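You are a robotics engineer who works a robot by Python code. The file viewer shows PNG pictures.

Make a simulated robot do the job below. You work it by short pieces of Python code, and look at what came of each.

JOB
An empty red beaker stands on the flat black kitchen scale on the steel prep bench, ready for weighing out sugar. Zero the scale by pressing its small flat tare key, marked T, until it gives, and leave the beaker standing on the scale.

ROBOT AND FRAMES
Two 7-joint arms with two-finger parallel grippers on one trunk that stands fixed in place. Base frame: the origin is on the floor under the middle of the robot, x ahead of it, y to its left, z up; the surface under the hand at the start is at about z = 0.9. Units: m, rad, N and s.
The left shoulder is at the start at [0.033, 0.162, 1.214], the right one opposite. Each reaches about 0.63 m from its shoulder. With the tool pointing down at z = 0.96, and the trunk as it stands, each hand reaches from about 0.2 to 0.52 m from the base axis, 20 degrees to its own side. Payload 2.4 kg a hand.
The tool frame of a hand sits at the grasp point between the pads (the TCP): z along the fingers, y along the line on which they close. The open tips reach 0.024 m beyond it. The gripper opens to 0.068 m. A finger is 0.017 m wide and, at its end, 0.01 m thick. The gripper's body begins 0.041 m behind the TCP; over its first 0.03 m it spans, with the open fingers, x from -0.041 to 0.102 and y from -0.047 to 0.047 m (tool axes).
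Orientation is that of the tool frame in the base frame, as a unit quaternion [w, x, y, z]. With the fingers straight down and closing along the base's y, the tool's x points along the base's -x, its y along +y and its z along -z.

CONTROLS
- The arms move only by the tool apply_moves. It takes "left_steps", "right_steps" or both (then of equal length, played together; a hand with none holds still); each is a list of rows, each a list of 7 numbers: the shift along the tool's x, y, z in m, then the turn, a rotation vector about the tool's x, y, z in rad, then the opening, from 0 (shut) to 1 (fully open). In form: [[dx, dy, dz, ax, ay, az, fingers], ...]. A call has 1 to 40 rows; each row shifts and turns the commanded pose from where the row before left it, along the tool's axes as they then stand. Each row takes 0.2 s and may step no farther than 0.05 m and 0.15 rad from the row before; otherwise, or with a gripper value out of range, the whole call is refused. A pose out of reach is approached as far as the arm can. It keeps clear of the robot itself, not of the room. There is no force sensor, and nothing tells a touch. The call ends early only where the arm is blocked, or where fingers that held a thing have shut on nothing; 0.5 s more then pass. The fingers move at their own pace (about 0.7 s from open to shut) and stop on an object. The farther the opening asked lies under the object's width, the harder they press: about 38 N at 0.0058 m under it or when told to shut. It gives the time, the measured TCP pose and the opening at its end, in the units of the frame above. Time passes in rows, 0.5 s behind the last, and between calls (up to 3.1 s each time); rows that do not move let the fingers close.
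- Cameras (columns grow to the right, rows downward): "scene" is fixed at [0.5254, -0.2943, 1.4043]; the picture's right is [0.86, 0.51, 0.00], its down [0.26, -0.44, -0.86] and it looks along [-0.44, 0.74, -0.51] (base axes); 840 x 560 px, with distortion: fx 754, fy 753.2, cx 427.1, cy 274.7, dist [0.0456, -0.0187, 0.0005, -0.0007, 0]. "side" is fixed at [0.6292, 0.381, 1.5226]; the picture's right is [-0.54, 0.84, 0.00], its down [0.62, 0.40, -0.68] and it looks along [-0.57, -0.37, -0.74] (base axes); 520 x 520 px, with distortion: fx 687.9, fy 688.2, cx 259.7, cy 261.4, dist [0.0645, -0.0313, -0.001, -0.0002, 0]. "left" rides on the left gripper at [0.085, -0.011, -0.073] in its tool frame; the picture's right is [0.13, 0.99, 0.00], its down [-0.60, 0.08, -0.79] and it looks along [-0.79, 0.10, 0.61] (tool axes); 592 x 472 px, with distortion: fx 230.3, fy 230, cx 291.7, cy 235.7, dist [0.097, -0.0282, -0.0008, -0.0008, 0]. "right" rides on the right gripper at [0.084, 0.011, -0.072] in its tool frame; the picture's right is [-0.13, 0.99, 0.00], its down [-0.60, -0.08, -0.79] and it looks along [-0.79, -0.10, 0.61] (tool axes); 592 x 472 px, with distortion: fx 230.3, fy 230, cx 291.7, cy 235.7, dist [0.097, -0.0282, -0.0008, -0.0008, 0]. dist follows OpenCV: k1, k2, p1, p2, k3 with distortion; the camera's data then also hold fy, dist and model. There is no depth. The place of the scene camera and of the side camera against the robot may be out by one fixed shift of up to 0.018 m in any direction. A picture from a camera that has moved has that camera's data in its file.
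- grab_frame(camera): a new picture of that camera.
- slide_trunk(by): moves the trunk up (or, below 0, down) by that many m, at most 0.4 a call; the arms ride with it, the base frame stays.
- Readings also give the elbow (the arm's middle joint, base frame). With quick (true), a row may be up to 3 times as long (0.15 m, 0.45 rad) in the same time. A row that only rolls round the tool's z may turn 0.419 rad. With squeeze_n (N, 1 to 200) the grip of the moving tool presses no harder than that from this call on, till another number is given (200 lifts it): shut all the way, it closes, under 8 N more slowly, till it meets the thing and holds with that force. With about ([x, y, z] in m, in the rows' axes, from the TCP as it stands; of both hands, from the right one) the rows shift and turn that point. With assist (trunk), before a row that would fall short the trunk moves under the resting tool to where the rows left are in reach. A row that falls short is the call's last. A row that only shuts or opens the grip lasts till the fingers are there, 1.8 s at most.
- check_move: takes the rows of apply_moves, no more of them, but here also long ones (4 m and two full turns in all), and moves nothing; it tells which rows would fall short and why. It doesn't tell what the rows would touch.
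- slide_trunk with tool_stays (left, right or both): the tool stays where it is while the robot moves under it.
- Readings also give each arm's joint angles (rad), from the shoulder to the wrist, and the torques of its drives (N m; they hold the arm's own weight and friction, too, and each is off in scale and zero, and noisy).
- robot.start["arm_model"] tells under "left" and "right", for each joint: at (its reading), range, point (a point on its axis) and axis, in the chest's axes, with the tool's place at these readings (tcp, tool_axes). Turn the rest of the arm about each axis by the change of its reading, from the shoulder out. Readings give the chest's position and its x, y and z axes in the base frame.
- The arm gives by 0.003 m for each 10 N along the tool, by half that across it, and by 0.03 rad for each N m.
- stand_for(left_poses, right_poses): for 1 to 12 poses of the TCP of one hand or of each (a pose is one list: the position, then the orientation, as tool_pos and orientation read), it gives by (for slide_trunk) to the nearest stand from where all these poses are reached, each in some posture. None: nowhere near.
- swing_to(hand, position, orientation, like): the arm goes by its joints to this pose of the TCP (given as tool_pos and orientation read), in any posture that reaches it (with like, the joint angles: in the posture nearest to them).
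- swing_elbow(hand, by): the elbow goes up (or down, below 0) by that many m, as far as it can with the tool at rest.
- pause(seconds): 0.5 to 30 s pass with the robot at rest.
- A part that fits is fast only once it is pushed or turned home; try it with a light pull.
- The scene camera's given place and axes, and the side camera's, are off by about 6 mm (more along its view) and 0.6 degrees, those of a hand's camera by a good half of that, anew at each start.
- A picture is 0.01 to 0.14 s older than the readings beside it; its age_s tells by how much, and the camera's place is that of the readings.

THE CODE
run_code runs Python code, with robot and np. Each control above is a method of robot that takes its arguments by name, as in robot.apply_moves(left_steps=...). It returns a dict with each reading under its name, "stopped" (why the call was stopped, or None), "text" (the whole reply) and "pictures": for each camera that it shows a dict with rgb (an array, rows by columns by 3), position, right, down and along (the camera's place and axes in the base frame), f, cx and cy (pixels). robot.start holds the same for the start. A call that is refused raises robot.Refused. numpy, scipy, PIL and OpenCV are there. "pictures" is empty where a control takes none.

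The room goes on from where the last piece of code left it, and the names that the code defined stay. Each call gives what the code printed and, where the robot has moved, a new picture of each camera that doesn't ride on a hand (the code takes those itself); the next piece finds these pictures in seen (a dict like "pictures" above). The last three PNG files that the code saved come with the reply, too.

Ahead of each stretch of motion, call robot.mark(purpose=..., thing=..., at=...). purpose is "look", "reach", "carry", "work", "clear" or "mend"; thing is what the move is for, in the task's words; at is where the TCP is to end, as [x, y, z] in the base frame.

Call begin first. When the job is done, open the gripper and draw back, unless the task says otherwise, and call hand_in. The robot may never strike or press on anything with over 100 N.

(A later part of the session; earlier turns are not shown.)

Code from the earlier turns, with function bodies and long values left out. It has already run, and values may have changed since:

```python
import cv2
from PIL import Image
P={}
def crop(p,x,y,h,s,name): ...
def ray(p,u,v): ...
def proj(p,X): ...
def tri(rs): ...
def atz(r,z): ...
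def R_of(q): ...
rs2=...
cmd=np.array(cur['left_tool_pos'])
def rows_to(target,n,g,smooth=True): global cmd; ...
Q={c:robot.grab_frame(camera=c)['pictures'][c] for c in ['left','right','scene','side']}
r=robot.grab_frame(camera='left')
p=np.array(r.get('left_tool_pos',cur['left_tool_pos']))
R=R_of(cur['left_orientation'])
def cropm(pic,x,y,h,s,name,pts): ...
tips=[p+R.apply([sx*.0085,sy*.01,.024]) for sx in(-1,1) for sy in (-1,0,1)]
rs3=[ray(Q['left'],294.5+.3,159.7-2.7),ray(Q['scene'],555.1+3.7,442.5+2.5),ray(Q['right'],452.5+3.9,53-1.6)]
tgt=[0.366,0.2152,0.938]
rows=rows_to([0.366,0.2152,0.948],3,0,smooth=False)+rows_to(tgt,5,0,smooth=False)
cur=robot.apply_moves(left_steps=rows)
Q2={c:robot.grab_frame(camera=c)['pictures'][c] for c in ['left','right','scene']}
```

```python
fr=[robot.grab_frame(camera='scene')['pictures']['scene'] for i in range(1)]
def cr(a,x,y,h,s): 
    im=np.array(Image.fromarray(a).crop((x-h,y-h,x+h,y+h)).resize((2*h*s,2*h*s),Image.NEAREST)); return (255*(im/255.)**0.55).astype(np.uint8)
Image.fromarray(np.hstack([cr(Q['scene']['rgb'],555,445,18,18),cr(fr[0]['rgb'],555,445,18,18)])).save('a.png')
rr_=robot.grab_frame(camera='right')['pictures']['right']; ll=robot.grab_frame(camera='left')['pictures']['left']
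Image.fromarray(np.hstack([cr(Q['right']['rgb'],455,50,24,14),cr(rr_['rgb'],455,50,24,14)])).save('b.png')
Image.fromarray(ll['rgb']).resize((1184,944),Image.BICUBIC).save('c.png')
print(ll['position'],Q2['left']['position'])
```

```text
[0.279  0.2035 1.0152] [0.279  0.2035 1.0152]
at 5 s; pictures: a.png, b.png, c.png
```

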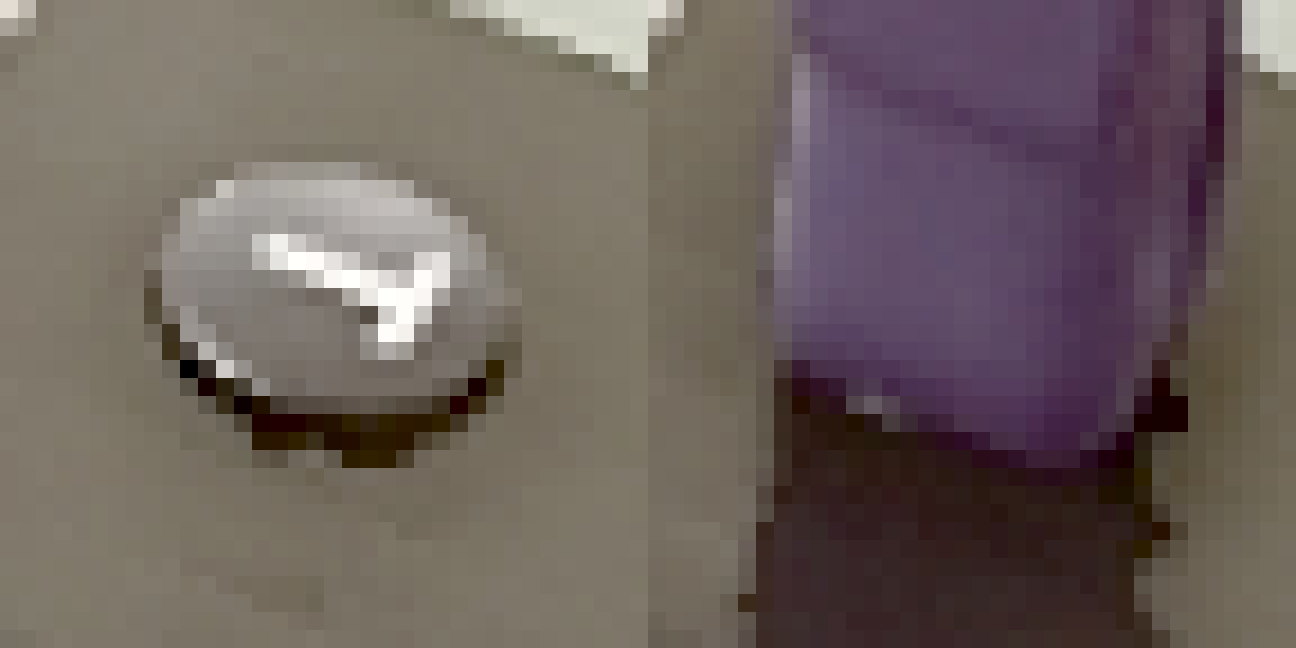

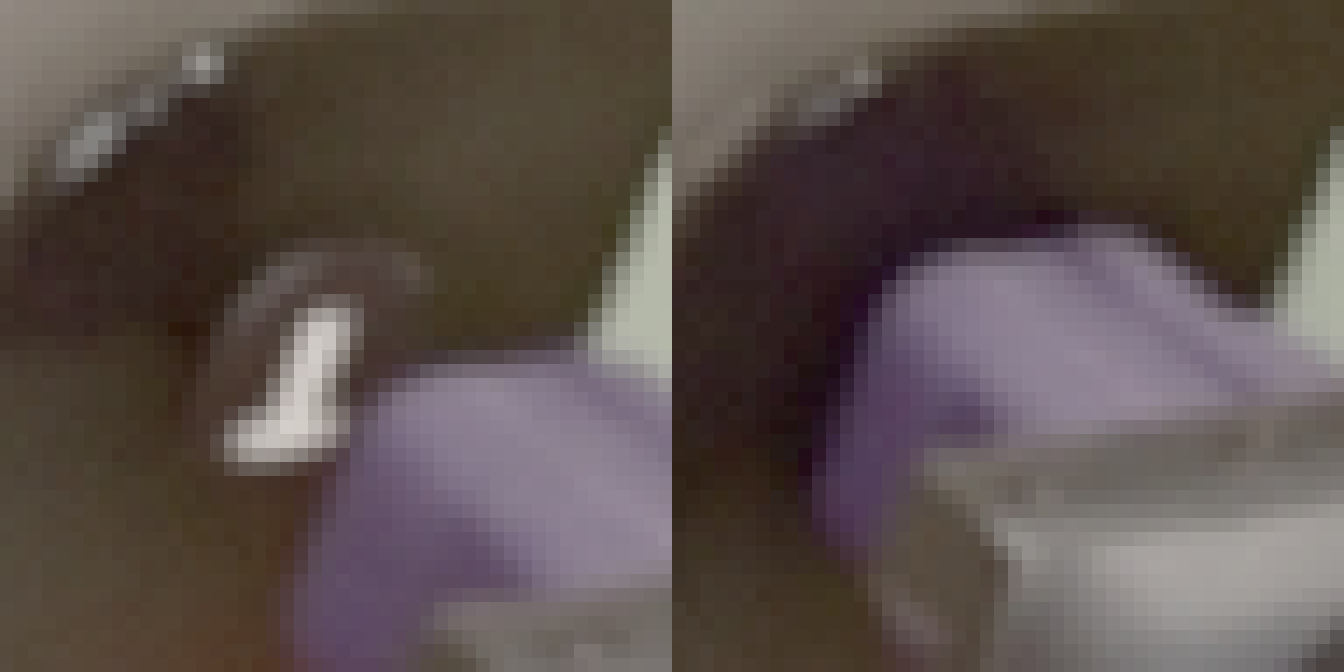

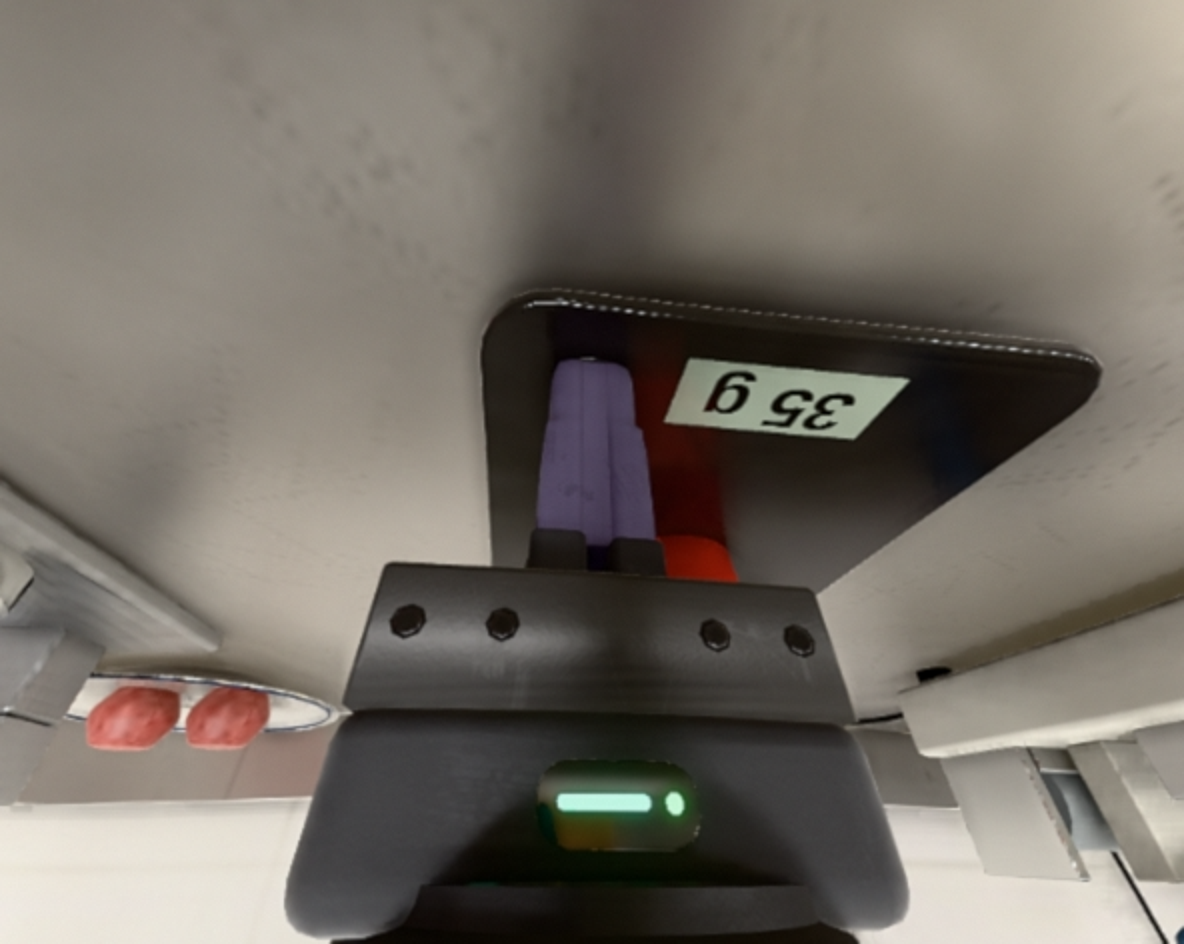

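```python
tgt=[0.366,0.2152,0.985]
robot.mark(purpose='clear',thing='tare key marked T',at=tgt)
cur=robot.apply_moves(left_steps=rows_to(tgt,4,0))
print(cur['text'])
ll=robot.grab_frame(camera='left')['pictures']['left']
Image.fromarray(ll['rgb']).resize((1184,944),Image.BICUBIC).save('c.png')
```

```text
t: 5.9
left_tool_pos: [0.3636, 0.2153, 0.9854]
left_orientation: [0.0, -0.001, 1.0, 0.0]
left_finger_gap: 0.0
left_joint angles: [-0.988, 2.44, 0.515, 1.752, 1.936, -0.859, 0.7]
left_joint torques: [7.79, 2.34, 2.54, -1.17, 0.1, -0.14, -0.01]
left_elbow: [0.209, 0.305, 1.2902]
right_tool_pos: [0.3272, 0.0235, 1.1959]
right_orientation: [0.0, -0.001, 1.0, -0.001]
right_finger_gap: 0.0679
right_joint angles: [1.99, 0.188, -1.415, 1.492, -1.223, 1.81, -1.766]
right_joint torques: [5.6, 1.4, 6.22, -0.74, -0.15, -0.09, 0.12]
right_elbow: [0.2578, -0.1836, 1.3046]
left joints allow a turn about the tool's z of: [3.665, -2.269]
trunk travel left (down, up): [-0.427, 0.422]
chest position: [0.0194, 0.0017, 1.2136]
chest axes: [[0.9983, -0.0001, -0.0575], [0.0, 1.0, -0.0014], [0.0575, 0.0014, 0.9983]]
at 6 s; pictures: scene, side, c.png
```

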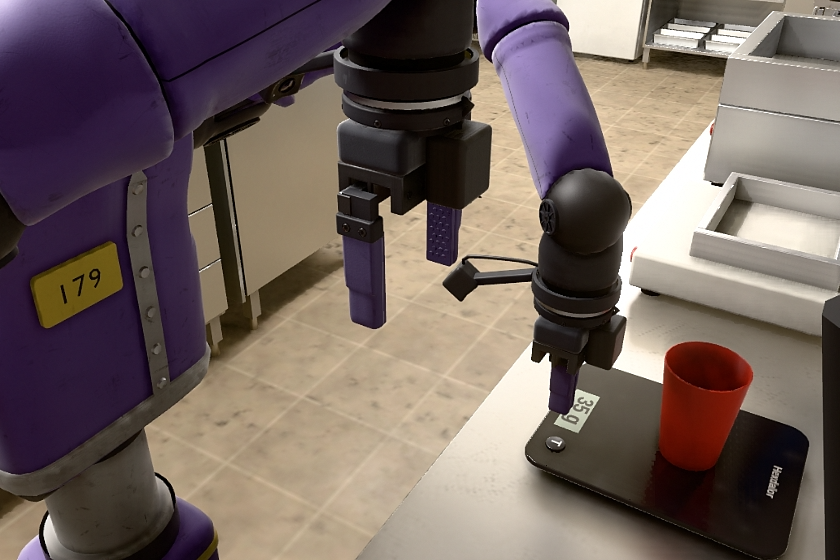

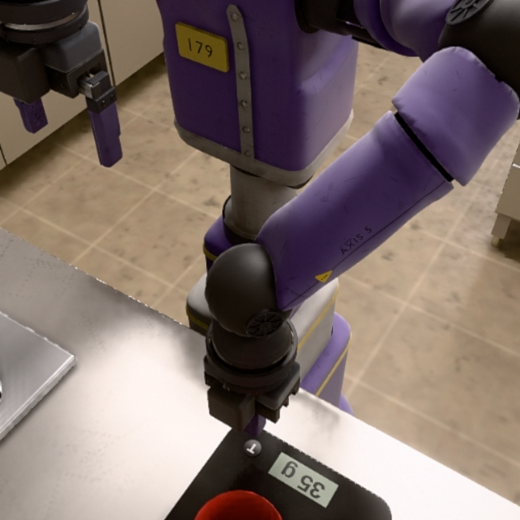

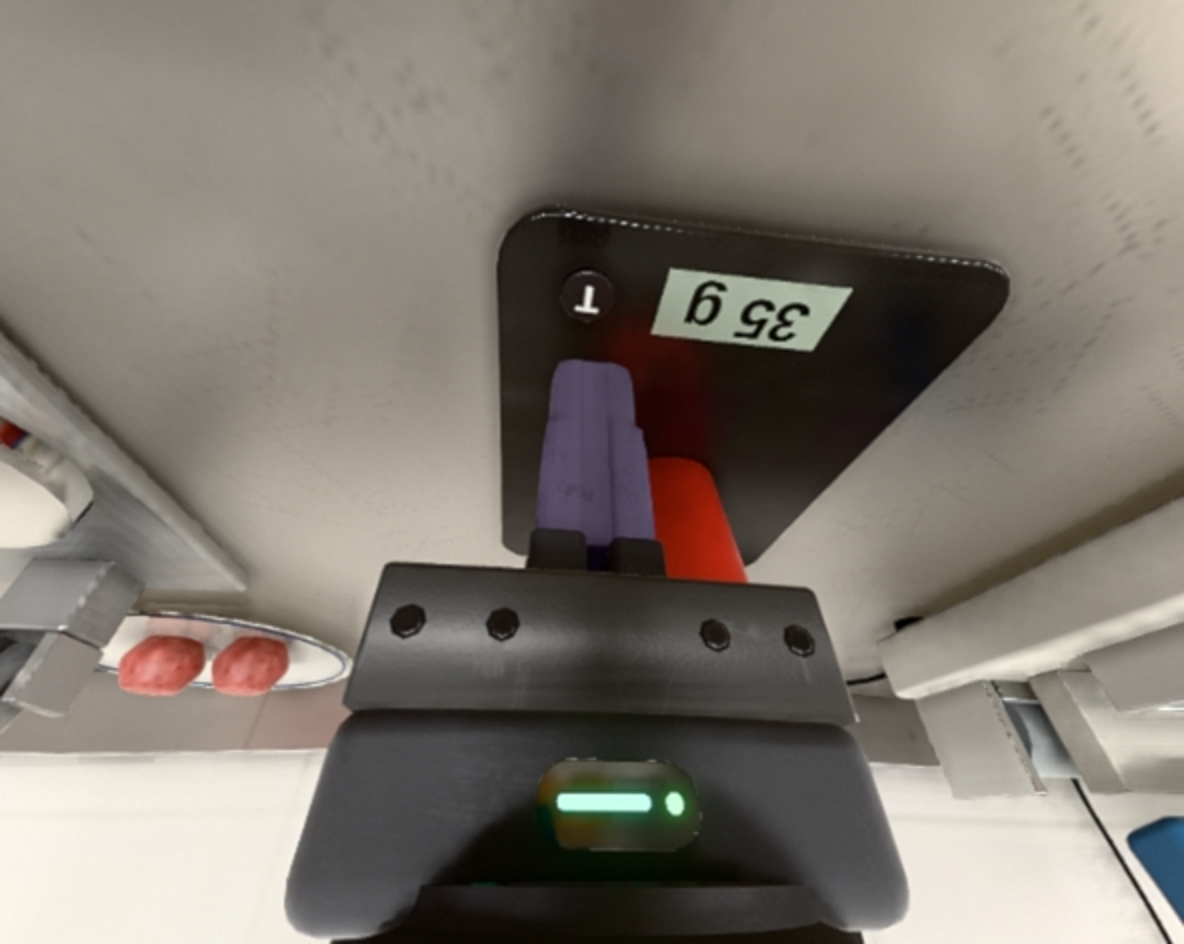

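```python
cur=robot.pause(seconds=2)
print(cur['text'])
ll=robot.grab_frame(camera='left')['pictures']['left']
Image.fromarray(ll['rgb']).resize((1184,944),Image.BICUBIC).save('c.png')
print(robot.start['arm_model']['left'])
```

```text
t: 7.9
left_tool_pos: [0.3637, 0.2153, 0.9851]
left_orientation: [0.0, -0.001, 1.0, 0.0]
left_finger_gap: 0.0
left_joint angles: [-0.99, 2.442, 0.515, 1.751, 1.936, -0.86, 0.7]
left_joint torques: [8.37, 1.97, 2.38, -0.84, 0.09, -0.09, -0.01]
left_elbow: [0.2105, 0.3085, 1.2898]
right_tool_pos: [0.3271, 0.0235, 1.1959]
right_orientation: [0.0, -0.001, 1.0, -0.001]
right_finger_gap: 0.0679
right_joint angles: [1.99, 0.188, -1.415, 1.494, -1.223, 1.81, -1.766]
right_joint torques: [5.56, 1.5, 6.22, -0.8, -0.2, -0.11, 0.06]
right_elbow: [0.2578, -0.1836, 1.3046]
trunk travel left (down, up): [-0.427, 0.422]
chest position: [0.0194, 0.0017, 1.2136]
chest axes: [[0.9983, -0.0001, -0.0575], [0.0, 1.0, -0.0014], [0.0575, 0.0014, 0.9983]]
{'at': [-0.07295, 2.08305, 0.39759, 1.82893, 2.12476, -1.65614, 0.42062], 'range': [[-1.15192, 2.96706], [-0.40143, 2.56563], [-2.56563, 2.56563], [0.03491, 2.51327], [-2.86234, 2.86234], [-2.00713, 2.00713], [-3.00197, 3.00197]], 'point': [[0.015, 0.0987, 0.0003], [0.015, 0.1599, 0.0004], [0.0174, 0.2224, 0.0357], [0.0477, 0.3632, 0.125], [0.1187, 0.3553, 0.149], [0.2543, 0.2943, 0.1698], [0.2576, 0.2945, 0.1149]], 'axis': [[0.0001, -1.0, -0.0019], [0.9976, 0.0002, -0.0687], [-0.0336, -0.8707, -0.4906], [0.3309, 0.4535, -0.8275], [-0.9032, 0.4061, -0.1387], [-0.4064, -0.9133, -0.0274], [-0.0603, -0.0031, 0.9982]], 'slides': [False, False, False, False, False, False, False], 'tcp': [0.2643, 0.2948, 0.0041], 'tool_axes': [[-0.9982, -0.001, -0.0603], [-0.0012, 1.0, 0.003], [0.0603, 0.0031, -0.9982]]}
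at 8 s; pictures: scene, side, c.png
```

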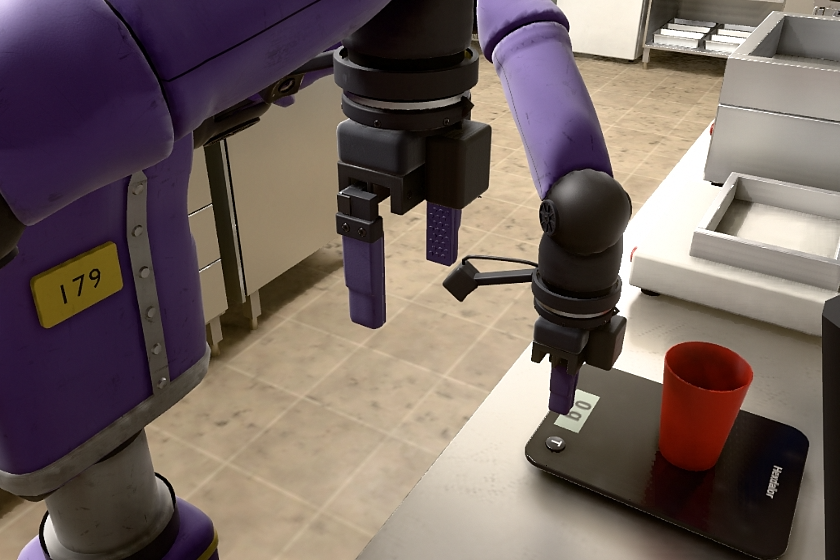

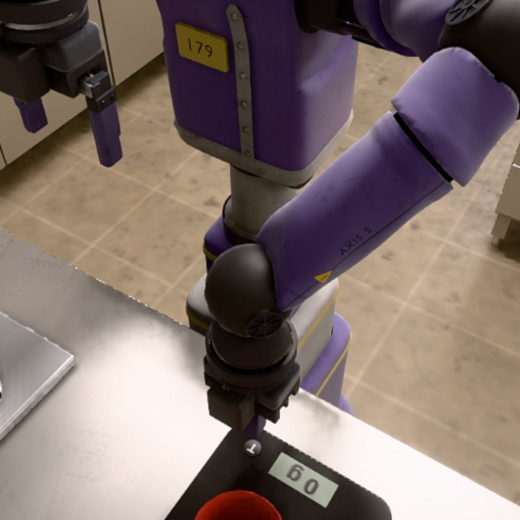

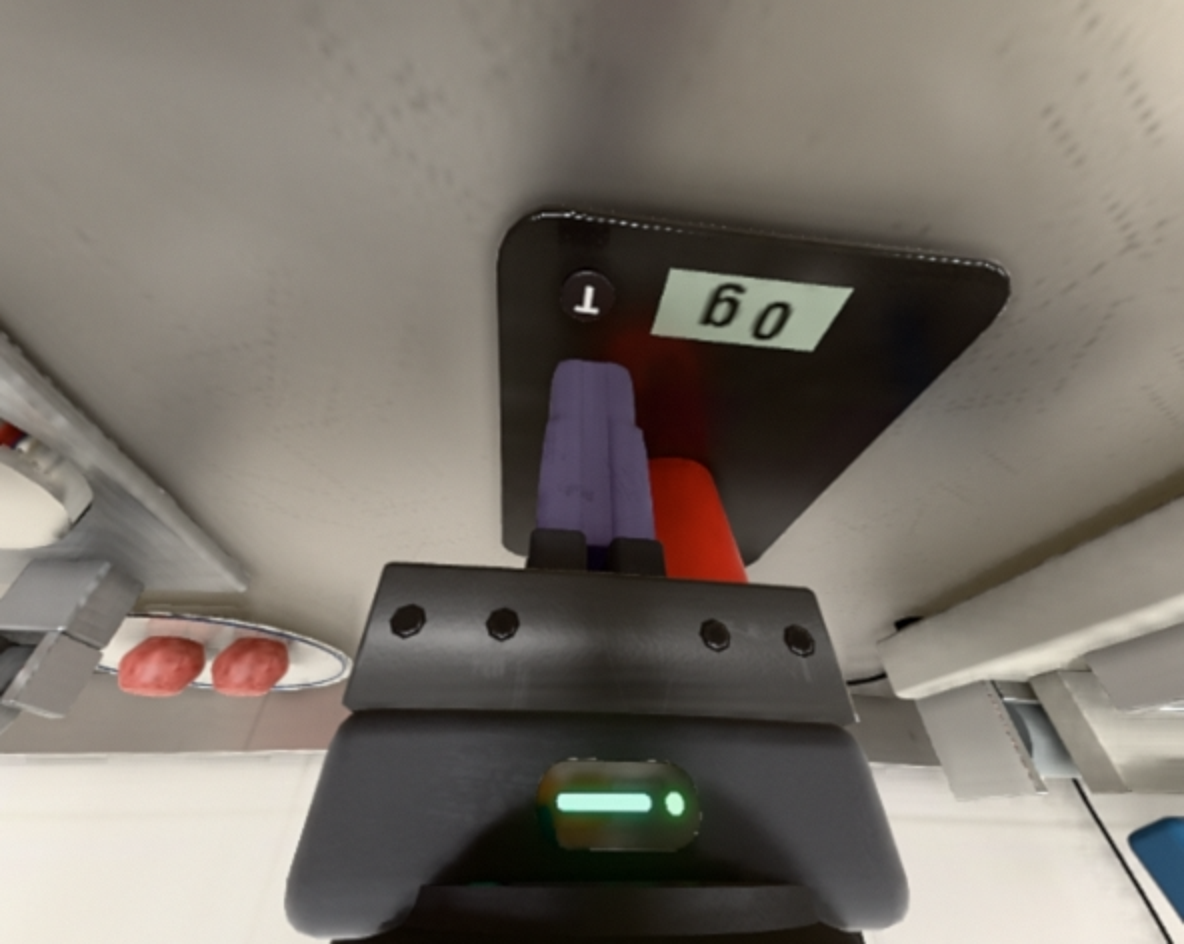

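```python
tgt=[0.32,0.25,1.12]
robot.mark(purpose='clear',thing='kitchen scale',at=tgt)
cur=robot.apply_moves(left_steps=rows_to(tgt,6,[.1,.4,.7,1,1,1]))
print(cur['text'])
```

```text
t: 9.5
left_tool_pos: [0.3163, 0.251, 1.1195]
left_orientation: [0.002, -0.001, 1.0, -0.002]
left_finger_gap: 0.068
left_joint angles: [-0.405, 2.182, 0.456, 1.958, 2.053, -1.297, 0.599]
left_joint torques: [5.15, 4.57, 2.84, -1.23, 0.11, -0.1, 0.05]
left_elbow: [0.1205, 0.3534, 1.3346]
right_tool_pos: [0.3271, 0.0234, 1.1958]
right_orientation: [0.0, -0.001, 1.0, -0.001]
right_finger_gap: 0.0679
right_joint angles: [1.988, 0.19, -1.415, 1.491, -1.223, 1.81, -1.77]
right_joint torques: [5.77, 1.81, 6.1, -0.6, -0.2, -0.11, 0.12]
right_elbow: [0.2531, -0.183, 1.3024]
left joints allow a turn about the tool's z of: [3.665, -2.618]
trunk travel left (down, up): [-0.427, 0.422]
chest position: [0.0178, 0.0031, 1.2156]
chest axes: [[0.9984, -0.0001, -0.0568], [0.0, 1.0, -0.0017], [0.0568, 0.0017, 0.9984]]
at 9 s; pictures: scene, side
```

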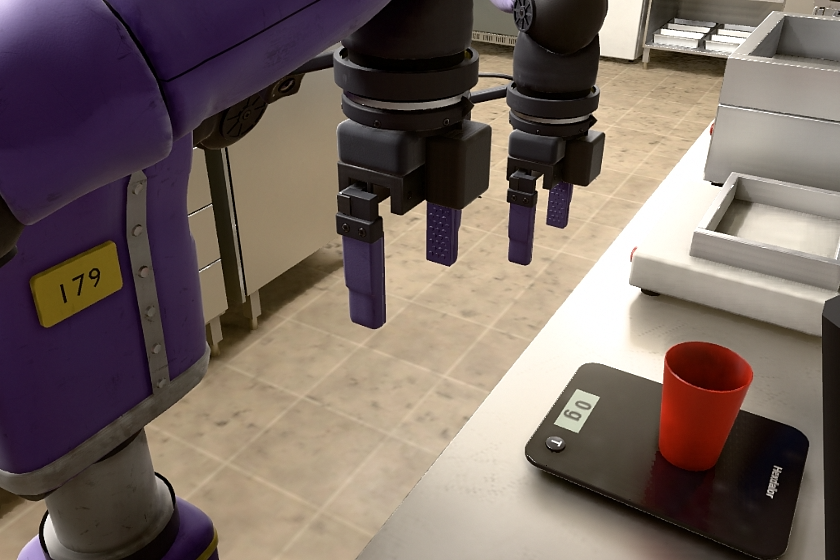

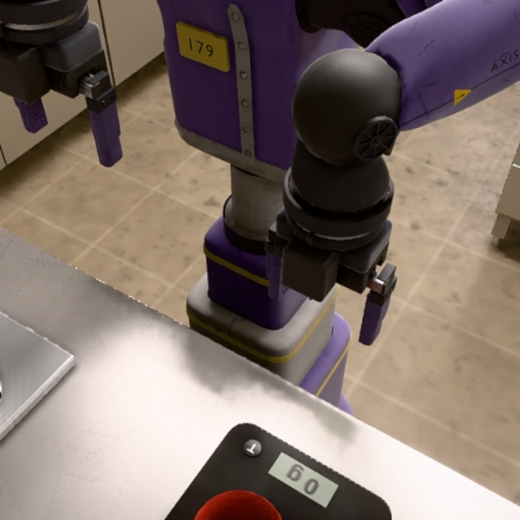

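Request:
hand_in()

```text
Handed in.
```

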